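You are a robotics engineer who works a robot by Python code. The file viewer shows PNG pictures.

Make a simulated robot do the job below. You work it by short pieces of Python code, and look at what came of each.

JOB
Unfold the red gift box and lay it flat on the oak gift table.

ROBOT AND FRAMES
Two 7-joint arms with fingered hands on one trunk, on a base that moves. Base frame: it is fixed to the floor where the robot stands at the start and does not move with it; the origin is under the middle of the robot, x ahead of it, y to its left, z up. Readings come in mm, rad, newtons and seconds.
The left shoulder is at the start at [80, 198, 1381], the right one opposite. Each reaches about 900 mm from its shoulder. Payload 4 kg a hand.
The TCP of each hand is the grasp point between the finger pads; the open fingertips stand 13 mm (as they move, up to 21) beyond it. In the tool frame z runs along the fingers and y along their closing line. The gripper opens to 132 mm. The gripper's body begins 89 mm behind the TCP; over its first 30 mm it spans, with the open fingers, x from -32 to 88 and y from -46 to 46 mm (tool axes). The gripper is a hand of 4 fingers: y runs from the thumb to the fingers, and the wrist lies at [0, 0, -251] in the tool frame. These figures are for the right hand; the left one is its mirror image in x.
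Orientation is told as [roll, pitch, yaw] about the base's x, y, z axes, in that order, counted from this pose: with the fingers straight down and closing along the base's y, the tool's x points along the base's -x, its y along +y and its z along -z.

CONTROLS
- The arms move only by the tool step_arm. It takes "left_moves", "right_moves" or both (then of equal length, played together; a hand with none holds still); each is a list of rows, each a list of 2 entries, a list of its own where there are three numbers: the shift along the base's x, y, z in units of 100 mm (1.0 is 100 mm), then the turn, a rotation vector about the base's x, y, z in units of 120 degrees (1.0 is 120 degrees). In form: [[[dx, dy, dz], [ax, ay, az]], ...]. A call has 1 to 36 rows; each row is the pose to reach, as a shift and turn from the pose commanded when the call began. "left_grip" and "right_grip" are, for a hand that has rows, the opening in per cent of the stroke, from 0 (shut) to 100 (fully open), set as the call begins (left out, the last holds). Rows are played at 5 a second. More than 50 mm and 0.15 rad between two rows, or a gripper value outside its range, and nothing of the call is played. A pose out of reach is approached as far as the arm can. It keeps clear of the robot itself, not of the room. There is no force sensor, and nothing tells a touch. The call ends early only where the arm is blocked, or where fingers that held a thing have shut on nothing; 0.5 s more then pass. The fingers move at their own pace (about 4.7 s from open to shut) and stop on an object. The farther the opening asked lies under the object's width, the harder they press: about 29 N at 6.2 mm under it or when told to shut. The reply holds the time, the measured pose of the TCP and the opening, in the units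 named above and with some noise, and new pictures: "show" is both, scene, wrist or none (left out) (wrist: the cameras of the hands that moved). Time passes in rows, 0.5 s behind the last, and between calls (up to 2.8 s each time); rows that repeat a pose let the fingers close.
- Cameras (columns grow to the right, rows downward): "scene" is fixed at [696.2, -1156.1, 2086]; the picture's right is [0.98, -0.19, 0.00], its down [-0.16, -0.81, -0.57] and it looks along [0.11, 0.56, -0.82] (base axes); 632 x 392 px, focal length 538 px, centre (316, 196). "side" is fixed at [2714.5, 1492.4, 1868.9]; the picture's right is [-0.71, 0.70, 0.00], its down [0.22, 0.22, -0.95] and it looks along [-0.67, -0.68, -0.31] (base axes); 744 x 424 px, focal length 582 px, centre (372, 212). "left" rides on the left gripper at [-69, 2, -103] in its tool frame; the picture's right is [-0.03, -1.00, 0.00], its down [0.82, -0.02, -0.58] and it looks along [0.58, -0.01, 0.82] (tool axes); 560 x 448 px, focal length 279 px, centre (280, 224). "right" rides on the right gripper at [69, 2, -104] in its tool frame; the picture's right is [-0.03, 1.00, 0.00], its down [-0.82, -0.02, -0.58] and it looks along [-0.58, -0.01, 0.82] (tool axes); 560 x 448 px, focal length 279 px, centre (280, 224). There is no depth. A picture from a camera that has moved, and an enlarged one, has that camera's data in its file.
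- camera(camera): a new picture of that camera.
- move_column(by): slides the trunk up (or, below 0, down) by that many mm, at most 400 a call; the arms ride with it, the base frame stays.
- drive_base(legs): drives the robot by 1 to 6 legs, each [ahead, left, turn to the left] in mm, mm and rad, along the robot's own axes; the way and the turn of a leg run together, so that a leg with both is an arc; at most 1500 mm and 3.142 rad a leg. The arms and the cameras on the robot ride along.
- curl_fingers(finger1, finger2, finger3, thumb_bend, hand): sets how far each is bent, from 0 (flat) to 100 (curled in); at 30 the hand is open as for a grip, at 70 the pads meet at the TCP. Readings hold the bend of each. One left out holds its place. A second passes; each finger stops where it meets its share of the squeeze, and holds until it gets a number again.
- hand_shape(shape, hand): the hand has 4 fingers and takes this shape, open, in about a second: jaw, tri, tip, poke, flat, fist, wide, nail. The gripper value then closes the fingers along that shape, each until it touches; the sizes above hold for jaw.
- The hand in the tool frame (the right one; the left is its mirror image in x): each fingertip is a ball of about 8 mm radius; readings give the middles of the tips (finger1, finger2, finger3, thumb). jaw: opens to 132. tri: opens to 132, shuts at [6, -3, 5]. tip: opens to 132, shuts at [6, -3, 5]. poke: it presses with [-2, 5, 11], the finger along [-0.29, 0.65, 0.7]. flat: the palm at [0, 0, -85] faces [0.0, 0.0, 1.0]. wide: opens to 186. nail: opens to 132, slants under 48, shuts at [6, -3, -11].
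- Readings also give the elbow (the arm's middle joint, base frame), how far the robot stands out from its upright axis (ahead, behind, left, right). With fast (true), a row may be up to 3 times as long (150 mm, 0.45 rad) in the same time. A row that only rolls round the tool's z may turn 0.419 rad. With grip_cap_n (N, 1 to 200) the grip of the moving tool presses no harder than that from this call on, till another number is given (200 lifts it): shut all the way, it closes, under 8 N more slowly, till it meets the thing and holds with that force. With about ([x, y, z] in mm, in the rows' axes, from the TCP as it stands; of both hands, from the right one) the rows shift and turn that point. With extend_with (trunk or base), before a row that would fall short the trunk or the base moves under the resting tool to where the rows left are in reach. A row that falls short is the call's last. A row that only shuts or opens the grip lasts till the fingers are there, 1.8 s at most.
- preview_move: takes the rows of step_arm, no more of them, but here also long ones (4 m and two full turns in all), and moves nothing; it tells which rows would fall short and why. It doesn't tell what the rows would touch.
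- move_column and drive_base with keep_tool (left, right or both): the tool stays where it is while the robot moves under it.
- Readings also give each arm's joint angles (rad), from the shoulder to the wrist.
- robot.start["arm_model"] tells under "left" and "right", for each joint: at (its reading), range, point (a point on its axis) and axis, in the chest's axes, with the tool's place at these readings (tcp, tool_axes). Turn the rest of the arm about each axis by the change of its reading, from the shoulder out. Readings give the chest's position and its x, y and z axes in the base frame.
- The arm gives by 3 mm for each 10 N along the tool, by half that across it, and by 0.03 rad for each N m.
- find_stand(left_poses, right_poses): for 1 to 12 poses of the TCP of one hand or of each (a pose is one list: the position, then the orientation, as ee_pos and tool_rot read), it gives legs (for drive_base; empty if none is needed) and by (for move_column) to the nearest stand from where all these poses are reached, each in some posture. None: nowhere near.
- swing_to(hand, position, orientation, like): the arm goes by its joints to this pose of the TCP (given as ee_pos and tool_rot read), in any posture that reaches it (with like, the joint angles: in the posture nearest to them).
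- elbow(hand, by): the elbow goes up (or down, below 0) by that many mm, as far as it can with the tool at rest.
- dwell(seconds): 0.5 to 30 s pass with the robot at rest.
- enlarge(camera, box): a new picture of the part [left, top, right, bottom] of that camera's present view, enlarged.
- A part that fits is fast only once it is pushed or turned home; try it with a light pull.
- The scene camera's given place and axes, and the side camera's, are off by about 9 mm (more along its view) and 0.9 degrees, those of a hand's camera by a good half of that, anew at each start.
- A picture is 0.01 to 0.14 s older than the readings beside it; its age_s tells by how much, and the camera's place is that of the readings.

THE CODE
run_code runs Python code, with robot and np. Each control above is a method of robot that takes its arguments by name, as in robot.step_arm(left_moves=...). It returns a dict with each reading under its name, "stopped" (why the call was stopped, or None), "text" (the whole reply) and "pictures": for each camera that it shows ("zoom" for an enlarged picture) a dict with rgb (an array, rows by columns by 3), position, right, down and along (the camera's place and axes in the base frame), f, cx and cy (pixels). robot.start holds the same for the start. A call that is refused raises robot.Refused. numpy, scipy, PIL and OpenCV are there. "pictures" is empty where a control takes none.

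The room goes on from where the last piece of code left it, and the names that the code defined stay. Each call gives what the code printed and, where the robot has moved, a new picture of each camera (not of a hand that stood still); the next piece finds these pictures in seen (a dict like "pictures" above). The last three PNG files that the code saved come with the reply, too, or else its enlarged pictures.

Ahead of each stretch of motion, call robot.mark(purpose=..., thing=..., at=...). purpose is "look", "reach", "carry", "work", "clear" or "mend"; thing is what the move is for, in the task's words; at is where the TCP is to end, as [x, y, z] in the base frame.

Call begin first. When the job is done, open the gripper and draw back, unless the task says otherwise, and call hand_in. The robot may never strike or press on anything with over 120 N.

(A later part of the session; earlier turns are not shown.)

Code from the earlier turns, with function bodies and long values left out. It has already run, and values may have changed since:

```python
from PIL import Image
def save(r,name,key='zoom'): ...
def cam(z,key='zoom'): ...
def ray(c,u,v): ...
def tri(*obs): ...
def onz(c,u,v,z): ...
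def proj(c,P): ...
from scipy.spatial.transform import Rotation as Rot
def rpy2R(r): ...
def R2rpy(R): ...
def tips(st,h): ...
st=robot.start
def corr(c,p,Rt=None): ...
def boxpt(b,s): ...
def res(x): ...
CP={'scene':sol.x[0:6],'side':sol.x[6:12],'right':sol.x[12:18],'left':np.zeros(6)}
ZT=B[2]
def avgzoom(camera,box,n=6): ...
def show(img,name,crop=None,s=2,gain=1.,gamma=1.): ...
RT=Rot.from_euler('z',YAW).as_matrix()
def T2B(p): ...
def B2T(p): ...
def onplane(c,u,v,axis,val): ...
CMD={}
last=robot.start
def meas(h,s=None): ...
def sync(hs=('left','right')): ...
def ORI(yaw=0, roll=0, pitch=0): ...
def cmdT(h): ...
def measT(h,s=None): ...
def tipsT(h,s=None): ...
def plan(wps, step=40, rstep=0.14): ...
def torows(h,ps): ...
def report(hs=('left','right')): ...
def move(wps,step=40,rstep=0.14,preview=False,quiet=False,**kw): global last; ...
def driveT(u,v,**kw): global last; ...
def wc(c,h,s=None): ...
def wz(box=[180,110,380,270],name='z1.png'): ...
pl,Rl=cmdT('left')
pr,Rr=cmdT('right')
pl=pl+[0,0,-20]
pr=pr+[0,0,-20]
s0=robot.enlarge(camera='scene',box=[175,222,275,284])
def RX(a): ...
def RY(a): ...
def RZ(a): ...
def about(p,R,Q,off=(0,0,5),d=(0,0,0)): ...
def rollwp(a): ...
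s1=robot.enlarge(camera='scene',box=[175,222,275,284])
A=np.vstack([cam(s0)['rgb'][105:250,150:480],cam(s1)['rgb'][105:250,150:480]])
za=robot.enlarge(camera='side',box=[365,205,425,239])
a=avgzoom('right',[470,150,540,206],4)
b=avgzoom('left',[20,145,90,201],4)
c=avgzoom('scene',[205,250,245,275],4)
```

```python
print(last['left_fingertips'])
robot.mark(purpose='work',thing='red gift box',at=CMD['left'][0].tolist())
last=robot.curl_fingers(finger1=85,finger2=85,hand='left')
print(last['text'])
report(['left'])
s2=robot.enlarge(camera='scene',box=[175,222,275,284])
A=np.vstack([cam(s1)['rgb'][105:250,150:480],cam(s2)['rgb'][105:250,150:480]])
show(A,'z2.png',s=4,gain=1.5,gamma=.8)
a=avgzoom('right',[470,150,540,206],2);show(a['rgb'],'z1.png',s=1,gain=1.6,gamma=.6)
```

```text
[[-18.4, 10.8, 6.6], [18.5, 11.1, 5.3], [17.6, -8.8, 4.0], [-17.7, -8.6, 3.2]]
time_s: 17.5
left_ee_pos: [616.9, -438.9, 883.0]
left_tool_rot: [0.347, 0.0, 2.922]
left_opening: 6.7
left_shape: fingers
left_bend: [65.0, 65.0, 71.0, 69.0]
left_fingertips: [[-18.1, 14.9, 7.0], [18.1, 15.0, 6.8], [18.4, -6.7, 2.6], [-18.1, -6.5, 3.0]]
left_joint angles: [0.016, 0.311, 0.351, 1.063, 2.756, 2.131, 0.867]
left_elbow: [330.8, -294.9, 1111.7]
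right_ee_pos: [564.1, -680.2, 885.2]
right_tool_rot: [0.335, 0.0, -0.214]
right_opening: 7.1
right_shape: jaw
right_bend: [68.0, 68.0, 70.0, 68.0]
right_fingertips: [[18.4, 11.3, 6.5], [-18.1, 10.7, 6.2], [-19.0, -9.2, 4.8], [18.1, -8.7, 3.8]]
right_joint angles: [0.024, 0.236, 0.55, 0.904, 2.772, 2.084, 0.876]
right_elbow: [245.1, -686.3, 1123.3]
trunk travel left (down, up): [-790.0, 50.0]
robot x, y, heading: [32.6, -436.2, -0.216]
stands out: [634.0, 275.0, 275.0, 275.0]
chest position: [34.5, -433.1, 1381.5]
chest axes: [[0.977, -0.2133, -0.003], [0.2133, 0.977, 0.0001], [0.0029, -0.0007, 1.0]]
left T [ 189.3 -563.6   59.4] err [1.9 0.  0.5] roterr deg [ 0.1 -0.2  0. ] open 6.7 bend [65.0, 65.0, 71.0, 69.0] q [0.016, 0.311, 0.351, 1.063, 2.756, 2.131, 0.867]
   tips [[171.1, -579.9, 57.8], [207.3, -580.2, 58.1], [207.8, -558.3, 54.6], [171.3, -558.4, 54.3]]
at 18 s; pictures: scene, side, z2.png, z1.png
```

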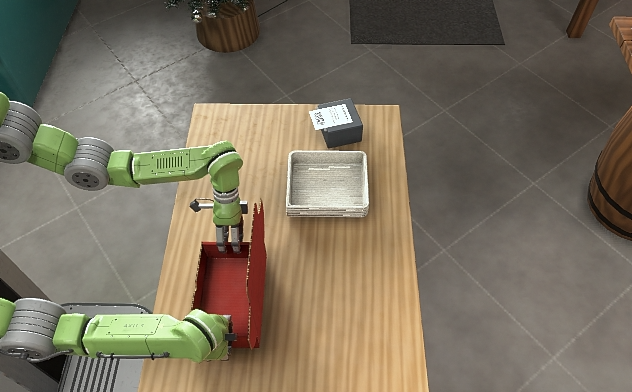

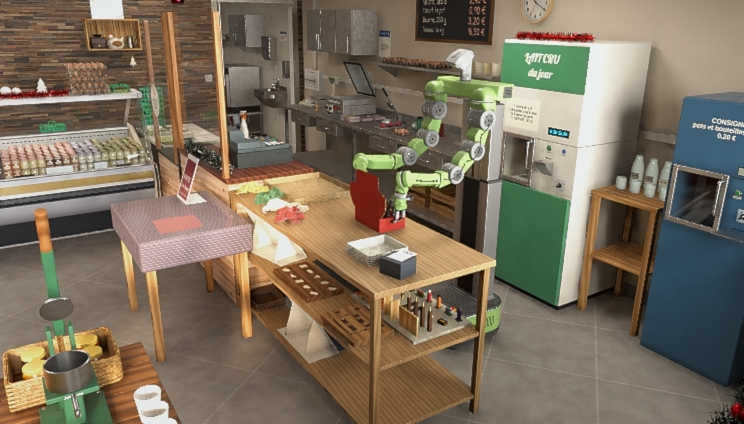

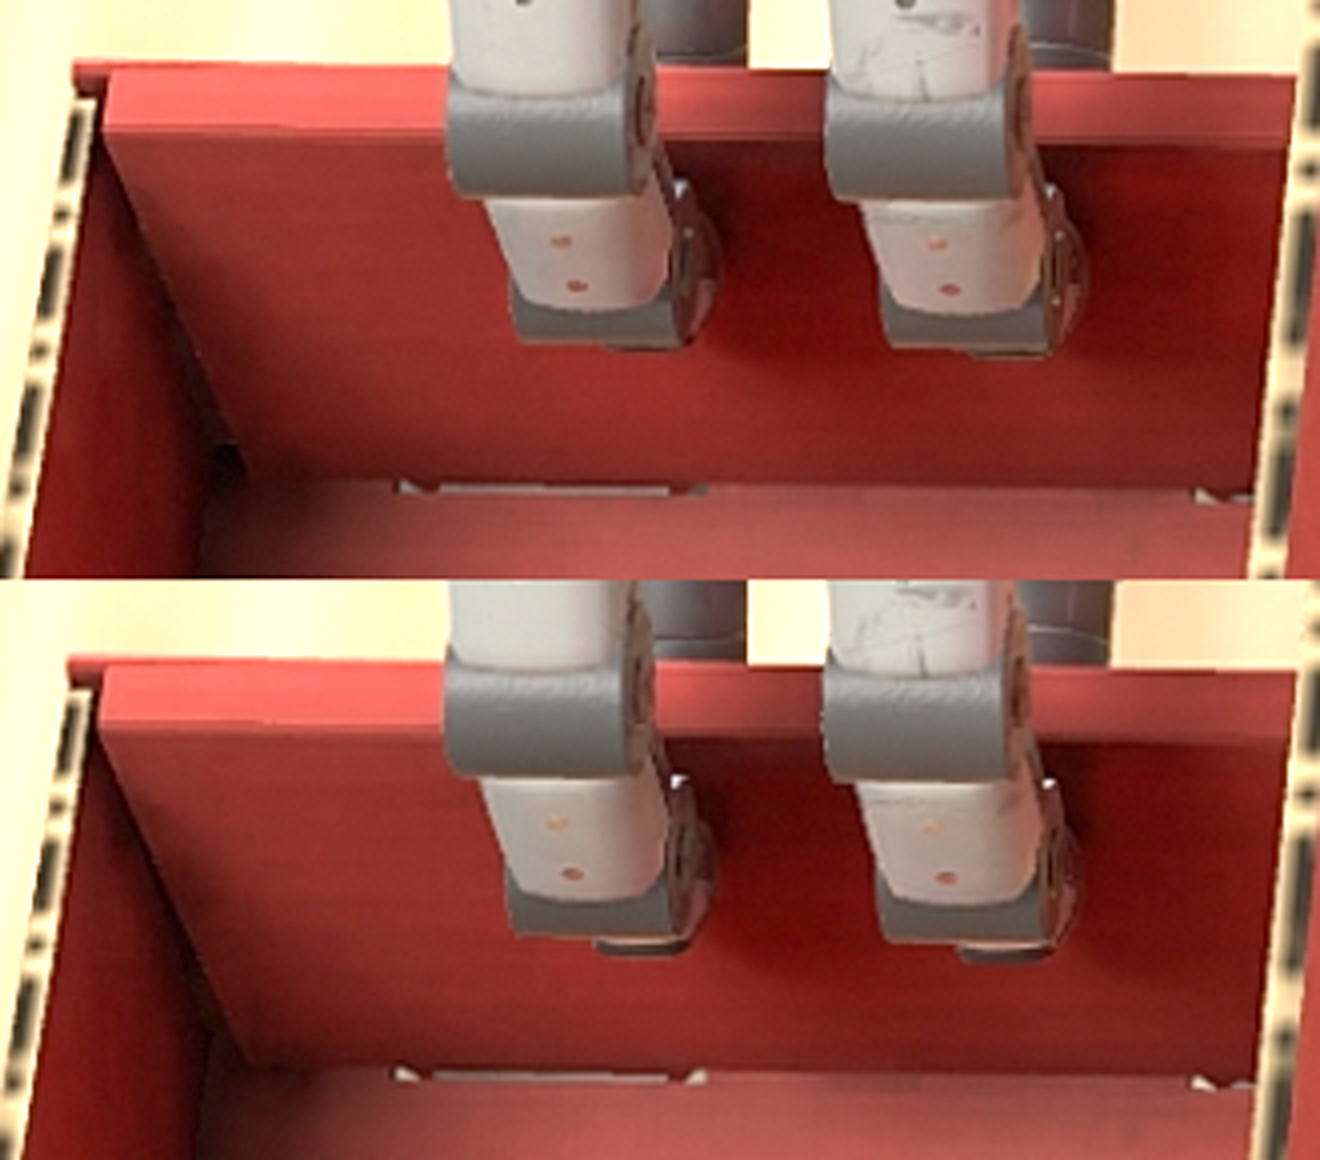

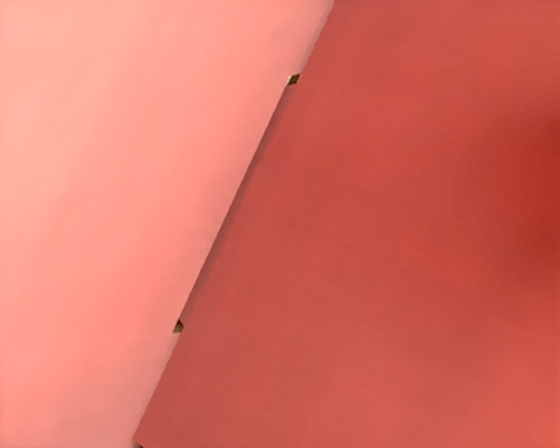

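```python
pr1,Rr1=cmdT('right'); print(pr1)
wpa={'right':[(pr1+[0,0,3],Rr1),(pr1+[0,-3,20],Rr1),([188,-800,105],ORI(0,18)),([188,-745,108],ORI(0,15))]}
wpb={'right':[([190,-690,75],ORI(0,15)),([192,-660,40],ORI(0,15)),([192,-655,22],ORI(0,15))]}
r=move({'right':wpa['right']+wpb['right']+[([192,-655,10],ORI(0,15))]},preview=True)
```

```text
[ 189.  -806.7   61.7]
11 rows every row is in reach
right fingertips at the last pose, as now bent (base frame): [[584.0, -513.0, 831.0], [619.0, -521.0, 831.0], [615.0, -540.0, 828.0], [579.0, -533.0, 828.0]]
at 18 s; pictures: scene, side
```

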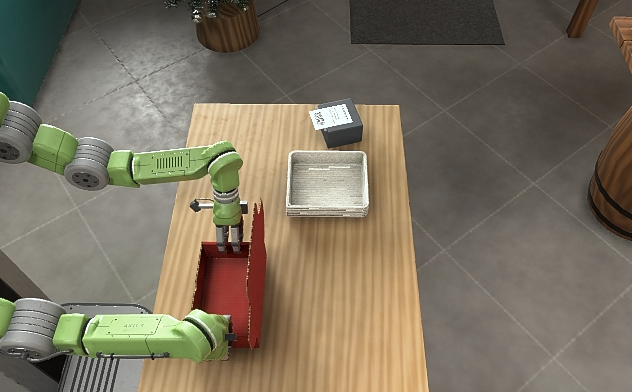

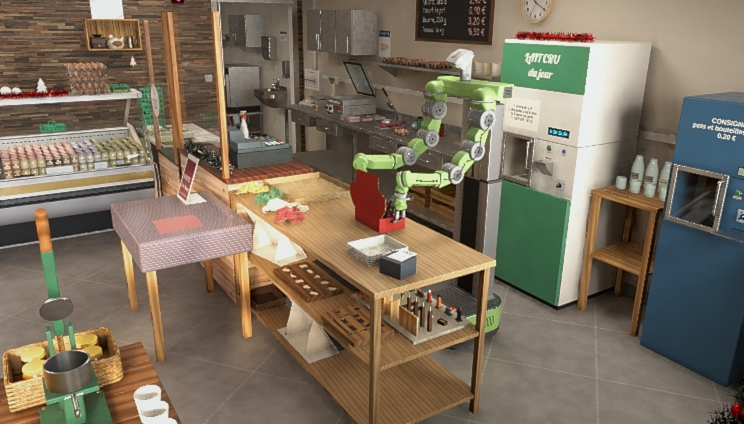

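```python
robot.mark(purpose='reach',thing='red gift box',at=T2B([192,-658,14]).tolist())
r=move({'right':[(pr1,Rr1)]},right_grip=17)
r=move({'right':[(pr1+[0,-1,20],Rr1),([188,-800,103],ORI(0,18)),([188,-755,106],ORI(0,15))]},step=46)
r=move({'right':[([190,-705,85],ORI(0,15)),([192,-668,45],ORI(0,15)),([192,-658,24],ORI(0,15))]},right_grip=0)
s3=robot.enlarge(camera='scene',box=[160,215,300,365]);save(s3,'z1.png')
```

```text
1 rows, t 19.6
right T [ 187.4 -806.2   61. ] err [-1.7  0.5 -0.7] roterr deg [-0.1  0.   0.1] open 23.0 bend [63.0, 63.0, 63.0, 63.0] q [0.024, 0.232, 0.548, 0.908, 2.782, 2.08, 0.88]
   tips [[168.7, -785.9, 62.8], [205.8, -785.9, 62.7], [205.7, -823.3, 48.8], [168.5, -823.1, 49.7]]
3 rows, t 20.7
right T [ 188.5 -765.8  104.4] err [  0.5 -10.8  -1.6] roterr deg [-1.5 -0.5 -0.3] open 37.0 bend [67.0, 67.0, 52.0, 57.0] q [-0.112, 0.222, 0.648, 0.946, 2.594, 2.217, 0.951]
   tips [[170.3, -750.3, 102.9], [207.1, -751.3, 103.4], [206.9, -798.8, 89.2], [170.2, -799.5, 88.2]]
STOPPED stopped in row 3 (right hand): the arm was blocked; the commanded pose is now the measured one
right T [ 199.6 -748.8   91.2] err [  7.6 -90.8  67.2] roterr deg [-4.6 -0.8 -0.7] open 22.9 bend [76.0, 76.0, 62.0, 61.0] q [-0.171, 0.279, 0.581, 0.92, 2.574, 2.145, 1.04]
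   tips [[181.4, -751.2, 94.4], [216.6, -752.1, 94.6], [218.1, -770.5, 84.0], [181.4, -770.9, 81.6]]
at 22 s; pictures: scene, right, left, side, z1.png
```

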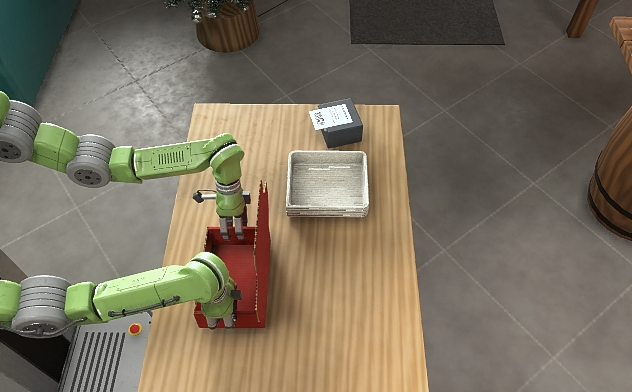

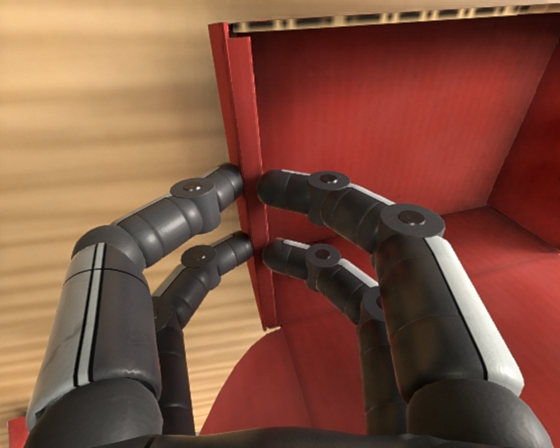

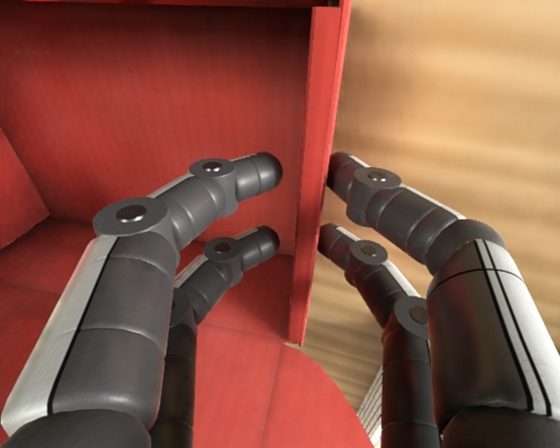

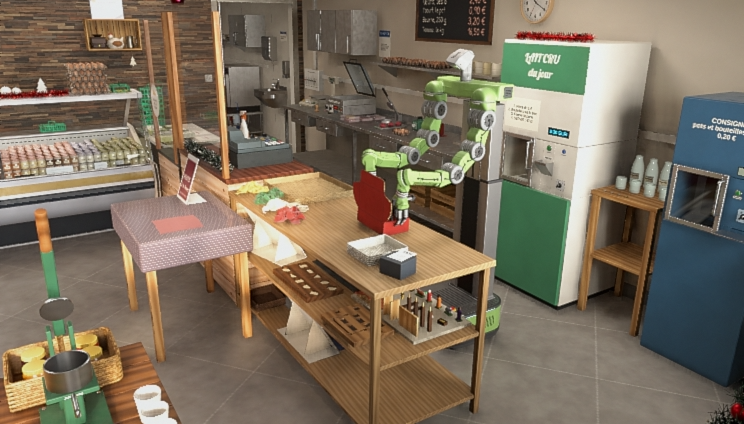

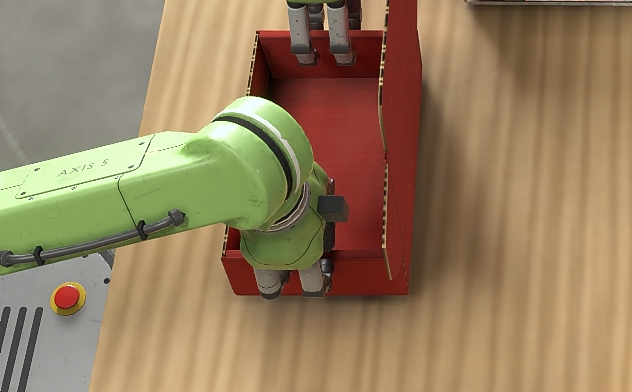

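```python
print(last['text']); report()
za=robot.enlarge(camera='side',box=[330,165,440,245]); save(za,'z1.png')
_=wz([140,0,420,340],'z2.png')
R_=wc(seen['right'],'right');L_=wc(seen['left'],'left');k=corr(cam(s3),CP['scene'])
for nm,o in dict(RFT=((R_,219,23),(k,222,258)),RBT=((R_,266,330),(k,404,260)),LBT=((L_,303,345),(k,416,32))).items():
    x,e=tri(*o);print(nm,B2T(x),e)
```

```text
time_s: 21.7
left_ee_pos: [631.5, -409.6, 889.3]
left_tool_rot: [0.274, 0.013, 2.933]
left_opening: 16.6
left_shape: fingers
left_bend: [70.0, 70.0, 60.0, 64.0]
left_fingertips: [[-18.1, 9.0, 4.9], [17.6, 8.9, 5.9], [18.6, -22.8, 8.1], [-18.8, -22.7, 8.5]]
left_joint angles: [0.038, 0.314, 0.377, 1.063, 2.665, 2.161, 0.829]
left_elbow: [336.2, -288.5, 1114.6]
right_ee_pos: [587.8, -622.1, 914.8]
right_tool_rot: [0.181, -0.014, -0.225]
right_opening: 22.9
right_shape: jaw
right_bend: [76.0, 76.0, 62.0, 61.0]
right_fingertips: [[18.1, -1.9, -3.9], [-17.1, -2.4, -3.7], [-18.6, -22.4, 3.4], [18.1, -23.6, 5.1]]
right_joint angles: [-0.171, 0.279, 0.581, 0.92, 2.574, 2.145, 1.04]
right_elbow: [264.1, -651.1, 1136.9]
right joints allow a turn about the tool's z of: [1.92, -4.189]
trunk travel left (down, up): [-790.0, 50.0]
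robot x, y, heading: [32.7, -436.0, -0.216]
stands out: [638.0, 275.0, 275.0, 275.0]
chest position: [35.7, -432.7, 1380.1]
chest axes: [[0.9772, -0.2125, -0.0039], [0.2125, 0.9772, -0.0007], [0.004, -0.0001, 1.0]]
stopped in row 3 (right hand): the arm was blocked; the commanded pose is now the measured one
left T [ 197.4 -531.9   65.7] err [10.  31.7  6.8] roterr deg [ 4.2 -0.9  0.7] open 16.6 bend [70.0, 70.0, 60.0, 64.0] q [0.038, 0.314, 0.377, 1.063, 2.665, 2.161, 0.829]
   tips [[179.4, -542.0, 63.1], [215.1, -542.0, 62.6], [216.1, -512.1, 51.9], [178.7, -512.4, 51.1]]
right T [ 199.6 -748.8   91.2] err [0. 0. 0.] roterr deg [0. 0. 0.] open 22.9 bend [76.0, 76.0, 62.0, 61.0] q [-0.171, 0.279, 0.581, 0.92, 2.574, 2.145, 1.04]
   tips [[181.4, -751.2, 94.4], [216.6, -752.1, 94.6], [218.1, -770.5, 84.0], [181.4, -770.9, 81.6]]
RFT [ 126.1 -764.7   94.2] [0.1, 0.1]
RBT [ 286.1 -761.4   87.5] [0.9, 0.9]
LBT [ 280.8 -515.7   73.9] [1.6, 1.6]
at 22 s; pictures: z1.png, z2.png
```

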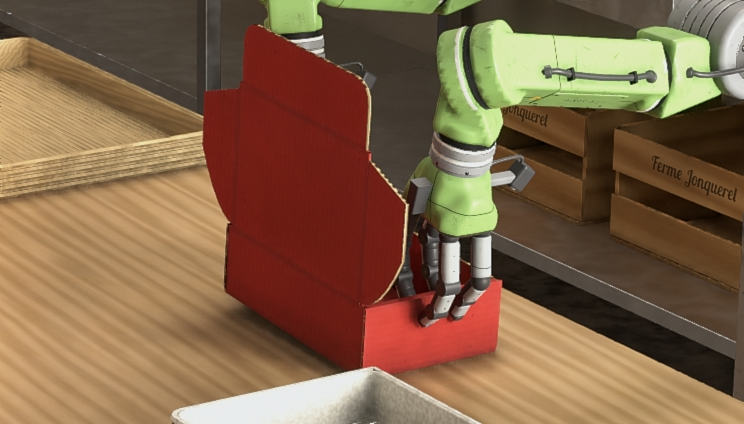

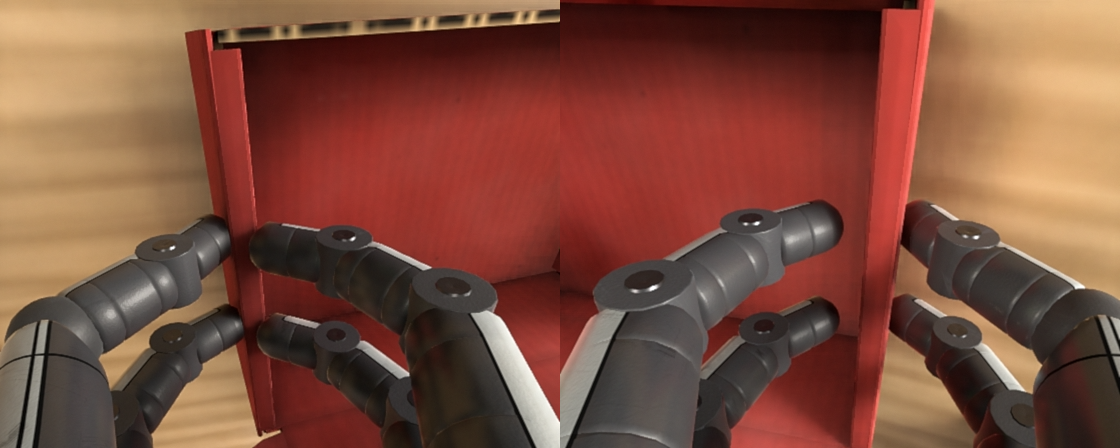

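```python
Z=[[[0,0,0],[0,0,0]]]
r=robot.preview_move(left_moves=Z,right_moves=Z);print(r['text']);print(r.keys())
print(tips(last,'left'),tips(last,'right'))
```

```text
every row is in reach
left fingertips at the last pose, as now bent (base frame): [[605.0, -427.0, 888.0], [640.0, -435.0, 889.0], [647.0, -406.0, 876.0], [610.0, -398.0, 876.0]]
right fingertips at the last pose, as now bent (base frame): [[567.0, -611.0, 917.0], [602.0, -619.0, 918.0], [599.0, -637.0, 907.0], [563.0, -629.0, 905.0]]
dict_keys(['stopped', 'text', 'every row is in reach', 'left fingertips at the last pose, as now bent (base frame)', 'right fingertips at the last pose, as now bent (base frame)', 'pictures'])
[[ 611.8 -415.6  886.8]
 [ 646.7 -423.2  886.3]
 [ 654.  -394.2  875.6]
 [ 617.3 -386.6  874.7]] [[ 569.5 -620.6  918. ]
 [ 603.7 -628.9  918.2]
 [ 601.3 -647.2  907.7]
 [ 565.3 -639.8  905.3]]
at 22 s; pictures: scene, side
```

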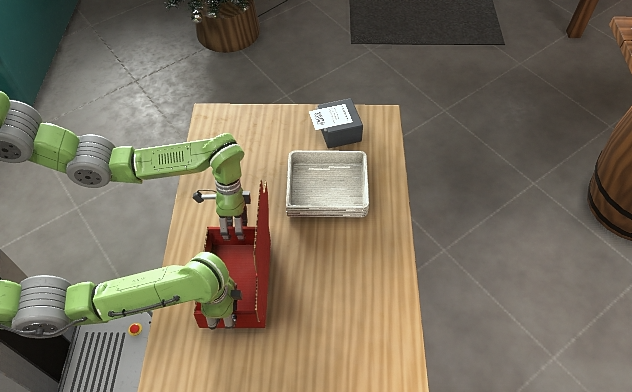

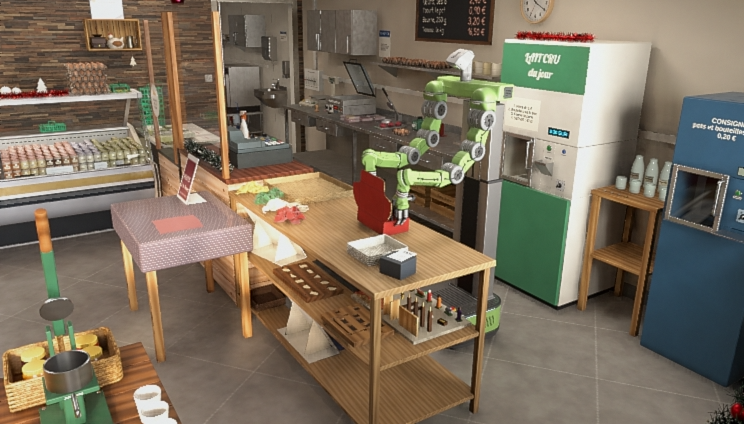

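```python
def sync_cmd(hs=('left','right')):
    r=robot.preview_move(**{h+'_moves':Z for h in hs})
    for h in hs:
        P=np.array(r[h+' fingertips at the last pose, as now bent (base frame)'])
        p,R=meas(h); CMD[h]=(p+(P-tips(last,h)).mean(0),R)
sync_cmd(); print(cmdT('left')[0],cmdT('right')[0])
pl,Rl=cmdT('left');pr,Rr=cmdT('right')
robot.mark(purpose='mend',thing='red gift box',at=T2B(pr+[-10,-46,-17]).tolist())
r=move({'left':[(pl+[-8,-34,-3],Rl)],'right':[(pr+[-10,-46,-17],Rr)]},step=15)
pl,Rl=cmdT('left');pr,Rr=cmdT('right')
r=move({'left':[(pl+[0,8,0],Rl)],'right':[(pr+[0,-12,0],Rr)]},left_grip=26,right_grip=26)
s3=robot.enlarge(camera='scene',box=[160,215,300,365]);save(s3,'z1.png')
za=robot.enlarge(camera='side',box=[330,165,440,245]); save(za,'z2.png')
```

```text
[ 193.1 -544.7   67.1] [ 195.3 -739.4   90.6]
4 rows, t 23.0
left T [ 188.5 -569.6   66.5] err [3.4 9.1 2.4] roterr deg [-0.5 -0.2 -0.1] open 16.5 bend [70.0, 70.0, 61.0, 64.0] q [-0.03, 0.284, 0.379, 1.101, 2.684, 2.145, 0.909]
   tips [[170.4, -579.7, 64.0], [206.2, -579.8, 63.6], [206.0, -551.4, 53.0], [170.4, -550.6, 52.5]]
right T [ 184.7 -790.4   76. ] err [-0.6 -5.   2.4] roterr deg [0.9 0.1 0. ] open 20.6 bend [75.0, 75.0, 63.0, 62.0] q [-0.082, 0.201, 0.595, 0.967, 2.597, 2.143, 0.955]
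   tips [[166.4, -791.5, 77.3], [201.9, -792.0, 77.6], [202.8, -808.8, 68.8], [167.2, -808.4, 67.0]]
1 rows, t 23.6
left T [ 186.5 -569.8   63.8] err [ 1.4  0.9 -0.3] roterr deg [-1.4 -0.1 -0.2] open 12.8 bend [69.0, 69.0, 61.0, 64.0] q [-0.021, 0.283, 0.377, 1.101, 2.702, 2.147, 0.899]
   tips [[168.8, -581.0, 61.6], [204.1, -580.0, 61.0], [204.0, -551.8, 50.0], [167.4, -549.4, 50.4]]
right T [ 183.1 -797.3   75.9] err [-2.2  0.1  2.3] roterr deg [1.7 0.2 0.2] open 23.2 bend [75.0, 75.0, 62.0, 61.0] q [-0.065, 0.201, 0.597, 0.965, 2.606, 2.15, 0.932]
   tips [[165.4, -796.6, 77.8], [201.2, -796.7, 78.2], [201.7, -816.5, 66.4], [165.5, -817.1, 66.6]]
at 24 s; pictures: scene, right, left, side, z1.png, z2.png
```

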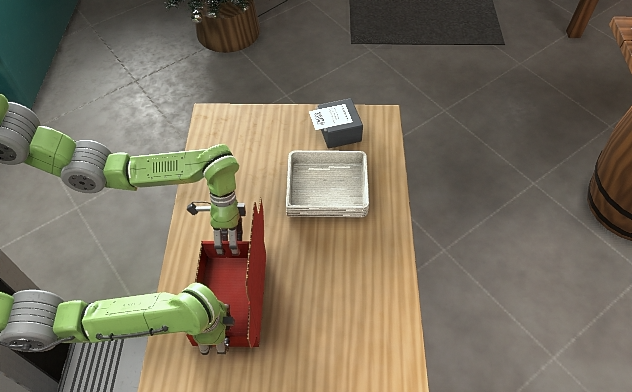

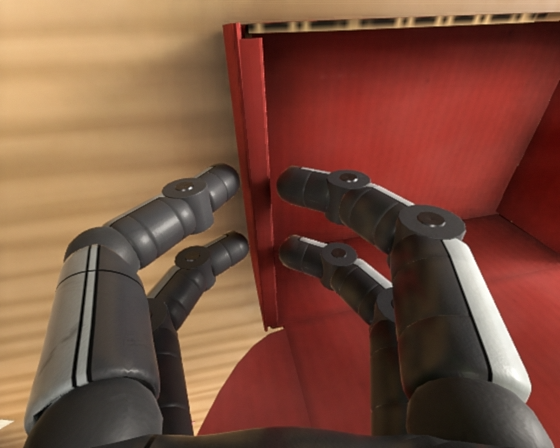

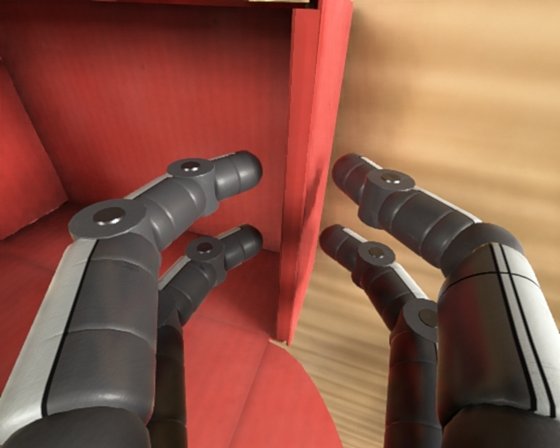

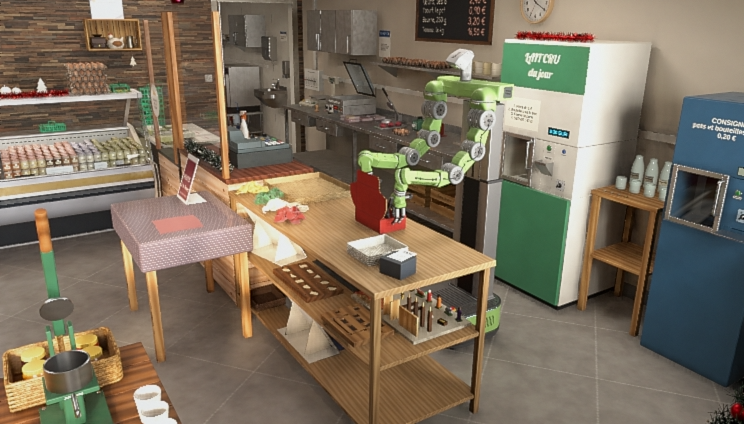

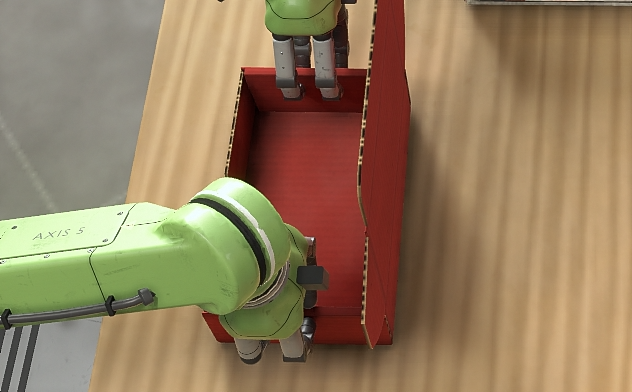

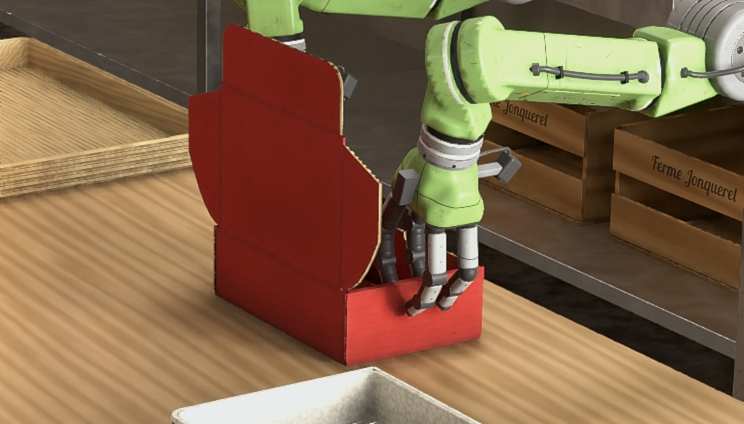

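```python
CT={}
for h in ('left','right'):
    c=st['pictures'][h];p,R=meas(h,st)
    CT[h]=(R.T@(c['position']-p),R.T@np.stack([c['right'],c['down'],c['along']],1))
def pose_now(h):
    c=robot.camera(camera=h)['pictures'][h]
    R=np.stack([c['right'],c['down'],c['along']],1)@CT[h][1].T
    R=Rot.from_matrix(R).as_matrix()
    return c['position']-R@CT[h][0],R
def sync_now(hs=('left','right')):
    for h in hs: CMD[h]=pose_now(h)
def C(name,box=None):
    c=cam(robot.enlarge(camera=name,box=box)) if box is not None else robot.camera(camera=name)['pictures'][name]
    if name in ('left','right'):
        R=np.stack([c['right'],c['down'],c['along']],1)@CT[name][1].T
        return corr(c,CP[name],R)
    return corr(c,CP[name])
for h in ('left','right'):
    p,R=pose_now(h); print(h,B2T(p),cmdT(h)[0],np.degrees(R2rpy(RT.T@R)))
sync_now()
R_=C('right');L_=C('left');k=corr(cam(s3),CP['scene'])
for uv in [(224,24),(262,39),(264,329),(276,327)]: print('R',B2T(onz(R_,*uv,ZT+73.6)))
for uv in [(293,9),(319,9),(277,341),(289,345)]: print('L',B2T(onz(L_,*uv,ZT+73.6)))
for uv in [(241,68),(405,70),(203,313)]: print('S top',B2T(onz(k,*uv,ZT+73.6)))
for uv in [(217,342),(393,344),(411,106)]: print('S bot',B2T(onz(k,*uv,ZT)))
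```

```text
left [ 186.2 -571.5   65. ] [ 185.1 -570.7   64.1] [ 17.2   0.6 179.9]
right [ 184.5 -796.6   74.9] [ 185.3 -797.4   73.6] [12.  -0.6 -0.4]
R [ 112.4 -810.3   73.6]
R [ 116.6 -799.1   73.6]
R [ 266.7 -808.5   73.6]
R [ 267.2 -800.9   73.6]
L [ 113.1 -565.    73.6]
L [ 113.  -558.1   73.6]
L [ 270.5 -567.2   73.6]
L [ 270.9 -559.7   73.6]
S top [ 111.8 -560.    73.6]
S top [ 272.3 -560.8   73.6]
S top [ 111.4 -807.4   73.6]
S bot [ 109.5 -807.6    0. ]
S bot [ 271.6 -807.9    0. ]
S bot [ 272.3 -560.6    0. ]
at 24 s; pictures: none, as the robot has not moved
```

```python
def ok(hs=('left','right'),tol=5):
    for h in hs:
        if last['stopped'] or np.linalg.norm(measT(h)[0]-cmdT(h)[0])>tol: raise RuntimeError('off track '+h)
def tcp_for(tipT,R,off): return np.array(tipT,float)-R@np.array(off,float)
robot.mark(purpose='reach',thing='red gift box',at=T2B([192,-660,14]).tolist())
pr,Rr=cmdT('right')
r=move({'right':[([185,-799,112],ORI(0,13)),([187,-770,122],ORI(0,14))]},step=40); ok(['right'])
RL=ORI(180,-12); offL=[0,25,5]
r=move({'right':[([189,-725,112],ORI(0,15)),([191,-695,80],ORI(0,15)),([192,-670,46],ORI(0,15)),([192,-662,24],ORI(0,15))],
        'left':[(tcp_for([187,-591,63],ORI(180,-16),offL),ORI(180,-16)),(tcp_for([188,-588,57],ORI(180,-14),offL),ORI(180,-14)),(tcp_for([190,-585,51],RL,offL),RL),(tcp_for([191,-581,46],RL,offL),RL)]},step=48,right_grip=0,grip_cap_n=200); ok()
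r=move({'right':[([192,-662,12],ORI(0,15))]},step=6)
_=wz([140,60,560,396],'z2.png')
```

```text
2 rows, t 25.6
right T [ 187.4 -772.   122.9] err [ 0.4 -2.   0.9] roterr deg [-0.1  0.1 -0.2] open 35.1 bend [60.0, 60.0, 60.0, 59.0] q [-0.096, 0.211, 0.681, 0.97, 2.545, 2.307, 0.892]
   tips [[169.7, -746.3, 124.3], [205.6, -746.5, 123.5], [205.2, -795.2, 112.2], [169.2, -794.7, 112.2]]
4 rows, t 26.9
right T [ 194.  -662.5   23.9] err [ 2.  -0.5 -0.1] roterr deg [-0.1  0.2 -0.1] open 5.3 bend [69.0, 67.0, 69.0, 68.0] q [-0.3, 0.445, 0.305, 0.813, 2.834, 1.792, 1.3]
   tips [[176.0, -653.4, 21.5], [211.6, -647.7, 22.9], [212.2, -669.3, 16.8], [176.2, -670.8, 15.6]]
left T [ 190.2 -553.7   44.3] err [-0.8  1.8 -1.4] roterr deg [-0.2 -0.1 -0. ] open 33.2 bend [60.0, 60.0, 60.0, 60.0] q [-0.031, 0.321, 0.339, 1.044, 2.646, 2.087, 0.922]
   tips [[172.1, -579.1, 43.7], [207.5, -579.4, 43.4], [207.9, -529.7, 33.8], [171.5, -529.7, 32.3]]
2 rows, t 27.8
right T [ 191.8 -663.    14.7] err [-0.2 -1.   2.7] roterr deg [ 0.   0.1 -0.1] open 0.0 bend [70.0, 70.0, 71.0, 70.0] q [-0.297, 0.459, 0.279, 0.794, 2.854, 1.751, 1.307]
   tips [[173.9, -654.8, 11.3], [209.7, -654.2, 11.5], [208.4, -665.6, 8.9], [174.4, -666.6, 8.8]]
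at 28 s; pictures: scene, right, left, side, z2.png
```

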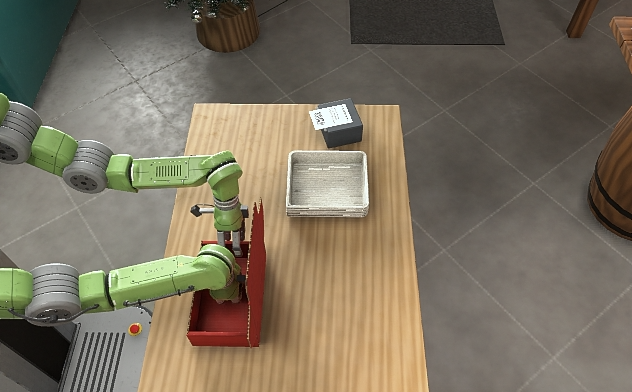

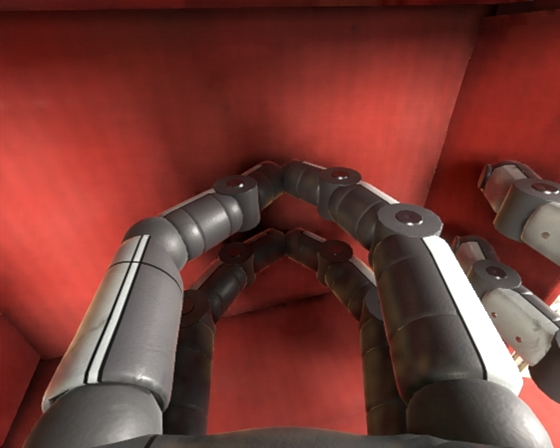

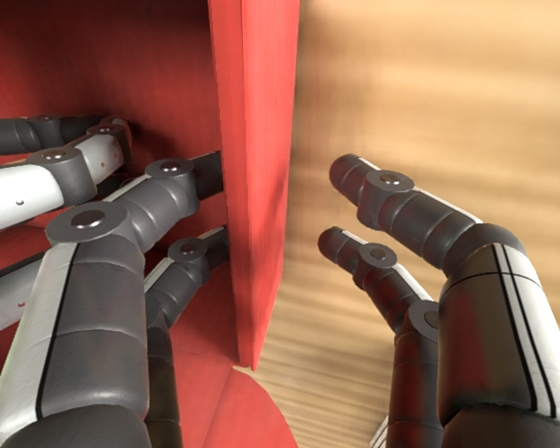

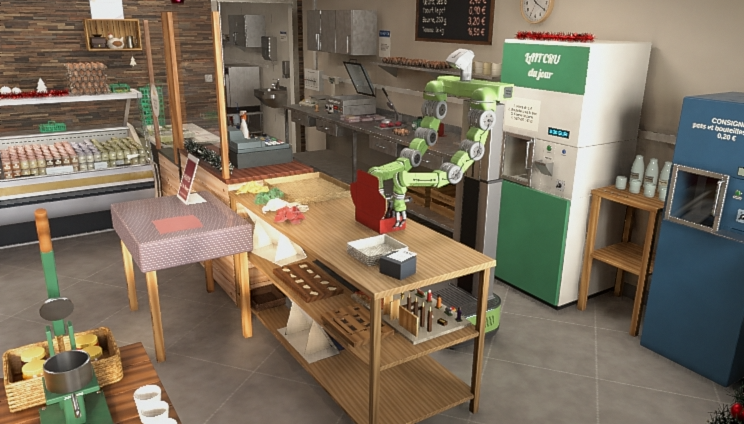

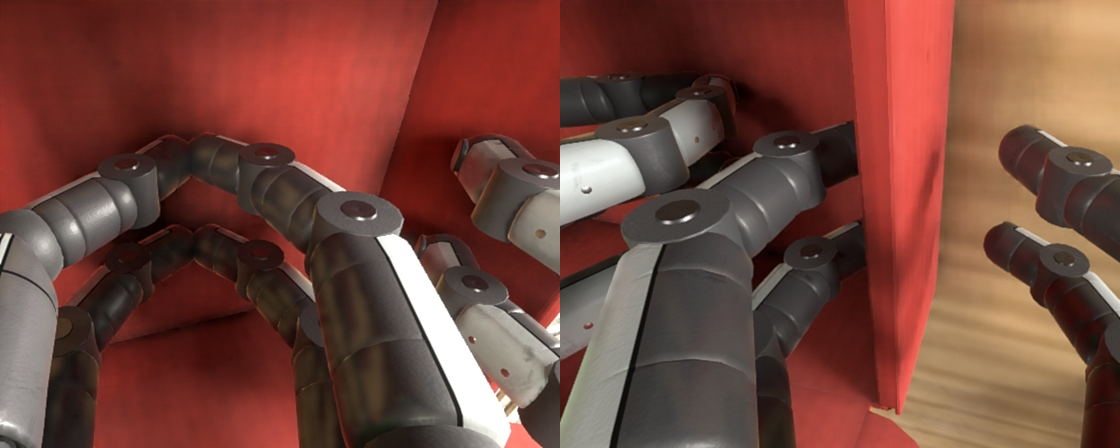

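```python
robot.mark(purpose='work',thing='red gift box',at=T2B(tcp_for([191,-570,60],RL,offL)).tolist())
v0=C('right',[410,70,530,166]); w0=C('left',[190,0,310,96])
r=move({'right':[([192,-662,9],ORI(0,14.5))],'left':[(tcp_for([191,-571,46],RL,offL),RL)]},step=5); ok(tol=9)
print(last['left_fingertips'])
v1=C('right',[410,70,530,166]); w1=C('left',[190,0,310,96])
r=move({'left':[(tcp_for([191,-570,58],RL,offL),RL)]},step=3); ok(tol=9)
print(last['left_fingertips'])
v2=C('right',[410,70,530,166]); w2=C('left',[190,0,310,96])
show(np.vstack([np.hstack([v['rgb'] for v in (v0,v1,v2)]),np.hstack([v['rgb'] for v in (w0,w1,w2)])]),'z1.png',s=1,gain=1.2,gamma=.8)
```

```text
2 rows, t 28.7
right T [ 193.9 -663.1   11.6] err [ 1.9 -1.1  2.6] roterr deg [ 0.2  0.2 -0.1] open 0.0 bend [71.0, 71.0, 72.0, 72.0] q [-0.3, 0.475, 0.267, 0.78, 2.854, 1.74, 1.314]
   tips [[175.0, -655.7, 7.0], [211.7, -655.2, 10.3], [211.8, -664.0, 7.5], [174.8, -665.0, 8.3]]
left T [ 190.8 -544.5   45. ] err [-0.2  1.  -0.7] roterr deg [-0.2 -0.1 -0.1] open 35.1 bend [58.0, 58.0, 60.0, 60.0] q [-0.012, 0.321, 0.342, 1.042, 2.642, 2.094, 0.897]
   tips [[172.4, -573.4, 44.9], [209.0, -573.3, 45.2], [208.5, -520.5, 34.5], [172.1, -520.4, 33.0]]
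[[-18.3, 28.3, 6.2], [18.3, 28.2, 5.9], [17.6, -25.7, 5.2], [-18.8, -26.0, 6.6]]
5 rows, t 30.2
left T [ 189.3 -544.3   54.1] err [-1.7  0.2 -3.6] roterr deg [-0.1  0.1 -0.1] open 34.2 bend [60.0, 60.0, 60.0, 60.0] q [-0.012, 0.309, 0.368, 1.058, 2.615, 2.14, 0.878]
   tips [[171.3, -569.2, 53.5], [207.9, -569.2, 53.9], [207.0, -520.3, 43.6], [170.6, -520.2, 42.2]]
[[-18.0, 24.3, 5.8], [18.6, 24.3, 5.4], [17.6, -25.7, 5.2], [-18.8, -26.0, 6.6]]
at 30 s; pictures: scene, left, side, z1.png
```

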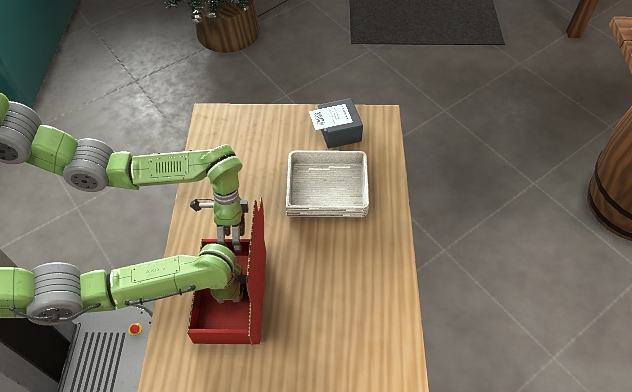

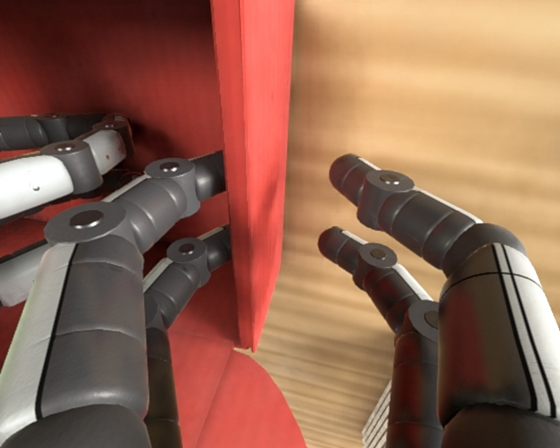

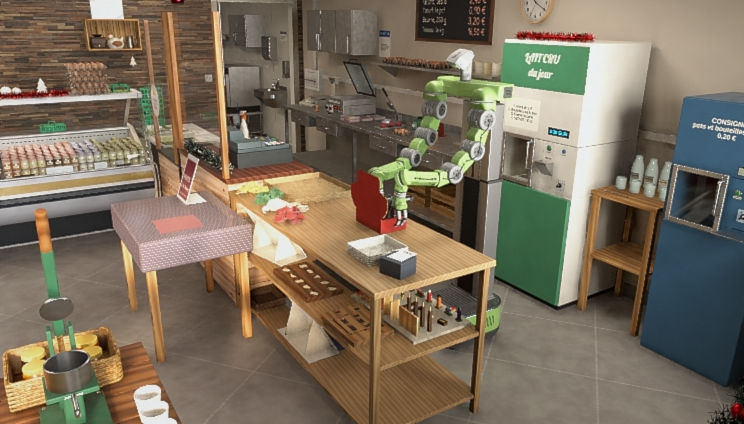

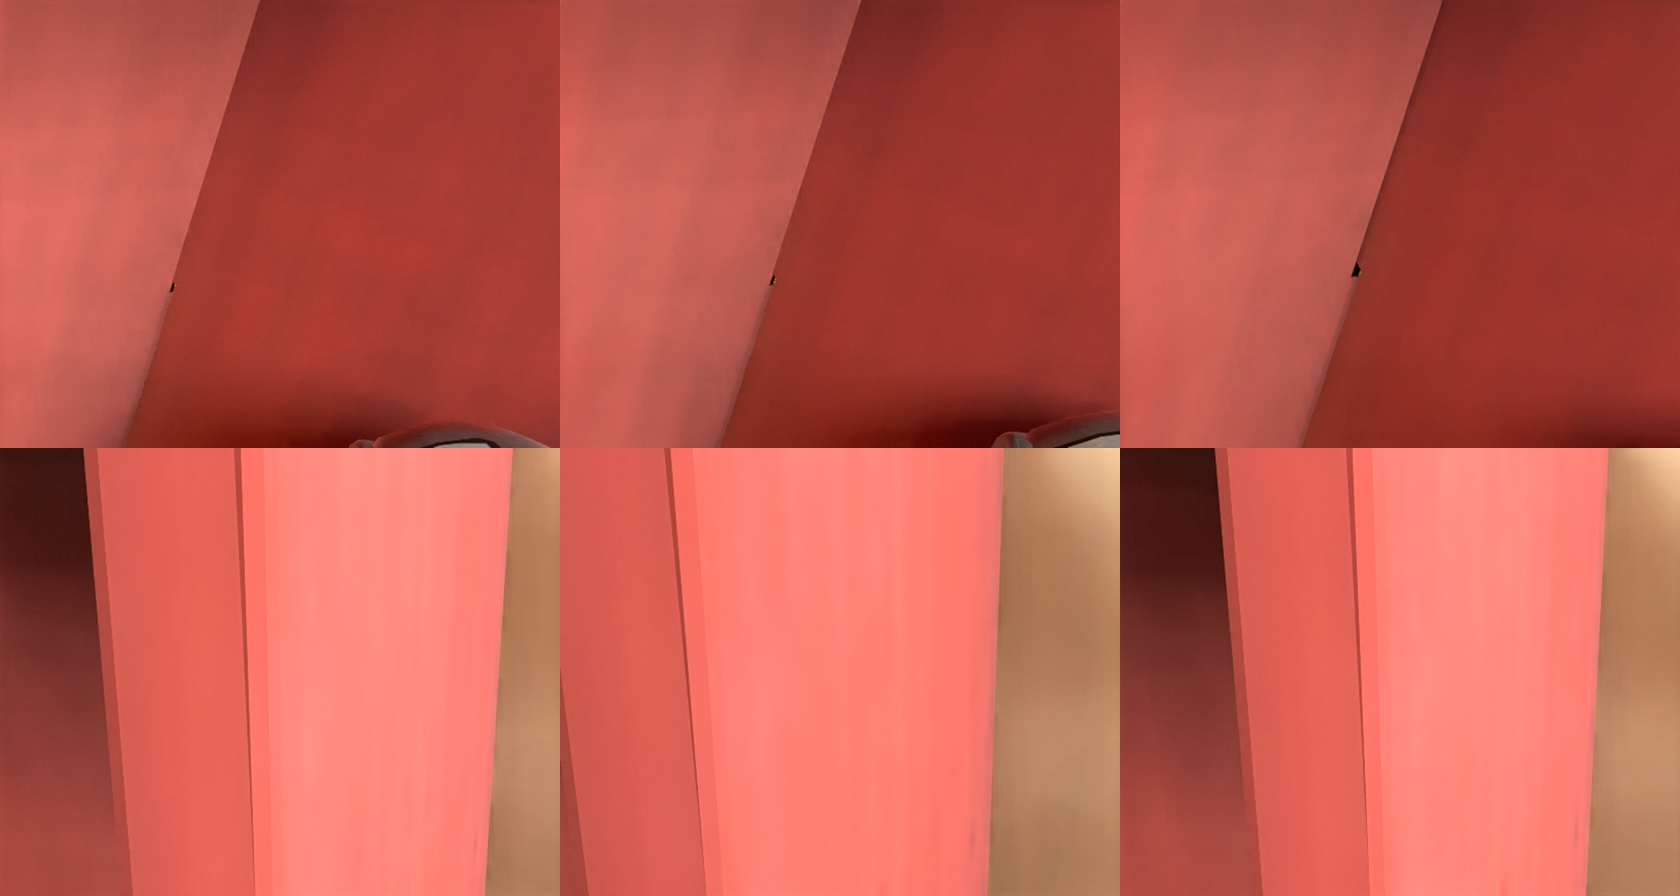

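```python
report(); print(last['right_fingertips'])
for h in ('left','right'):
    p,R=pose_now(h); print(h,B2T(p),cmdT(h)[0],np.degrees(R2rpy(RT.T@R)))
k=C('scene',[160,215,300,365]);show(k['rgb'],'z1.png',s=2)
sd=C('side',[350,195,425,238]);show(sd['rgb'],'z2.png',s=2)
show(C('right')['rgb'],'z3.png',s=2)
for v,uv in ((v0,(173,288)),(v1,(213,281)),(v2,(236,271))): print(B2T(onz(v,*uv,ZT+3)))
```

```text
left T [ 189.3 -544.3   54.1] err [-1.7  0.2 -3.6] roterr deg [-0.1  0.1 -0.1] open 34.2 bend [60.0, 60.0, 60.0, 60.0] q [-0.012, 0.309, 0.368, 1.058, 2.615, 2.14, 0.878]
   tips [[171.3, -569.2, 53.5], [207.9, -569.2, 53.9], [207.0, -520.3, 43.6], [170.6, -520.2, 42.2]]
right T [ 194.2 -662.8   11.6] err [ 2.2 -0.8  2.6] roterr deg [ 0.2  0.1 -0.1] open 0.0 bend [71.0, 71.0, 72.0, 72.0] q [-0.3, 0.475, 0.267, 0.78, 2.855, 1.738, 1.314]
   tips [[175.3, -655.4, 6.9], [212.0, -654.9, 10.3], [212.2, -663.8, 7.6], [175.2, -664.7, 8.3]]
[[18.9, 6.0, 6.4], [-17.8, 7.4, 3.2], [-18.0, -1.9, 3.6], [19.0, -2.7, 2.7]]
left [ 189.1 -545.7   55.2] [ 191.  -544.5   57.7] [ 11.9  -0.1 179.8]
right [ 193.8 -663.2   11.9] [ 192. -662.    9.] [14.8  0.  -0.1]
[ 166.6 -573.7    3. ]
[ 165.8 -571.6    3. ]
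[ 165.5 -568.6    3. ]
at 30 s; pictures: z1.png, z2.png, z3.png
```

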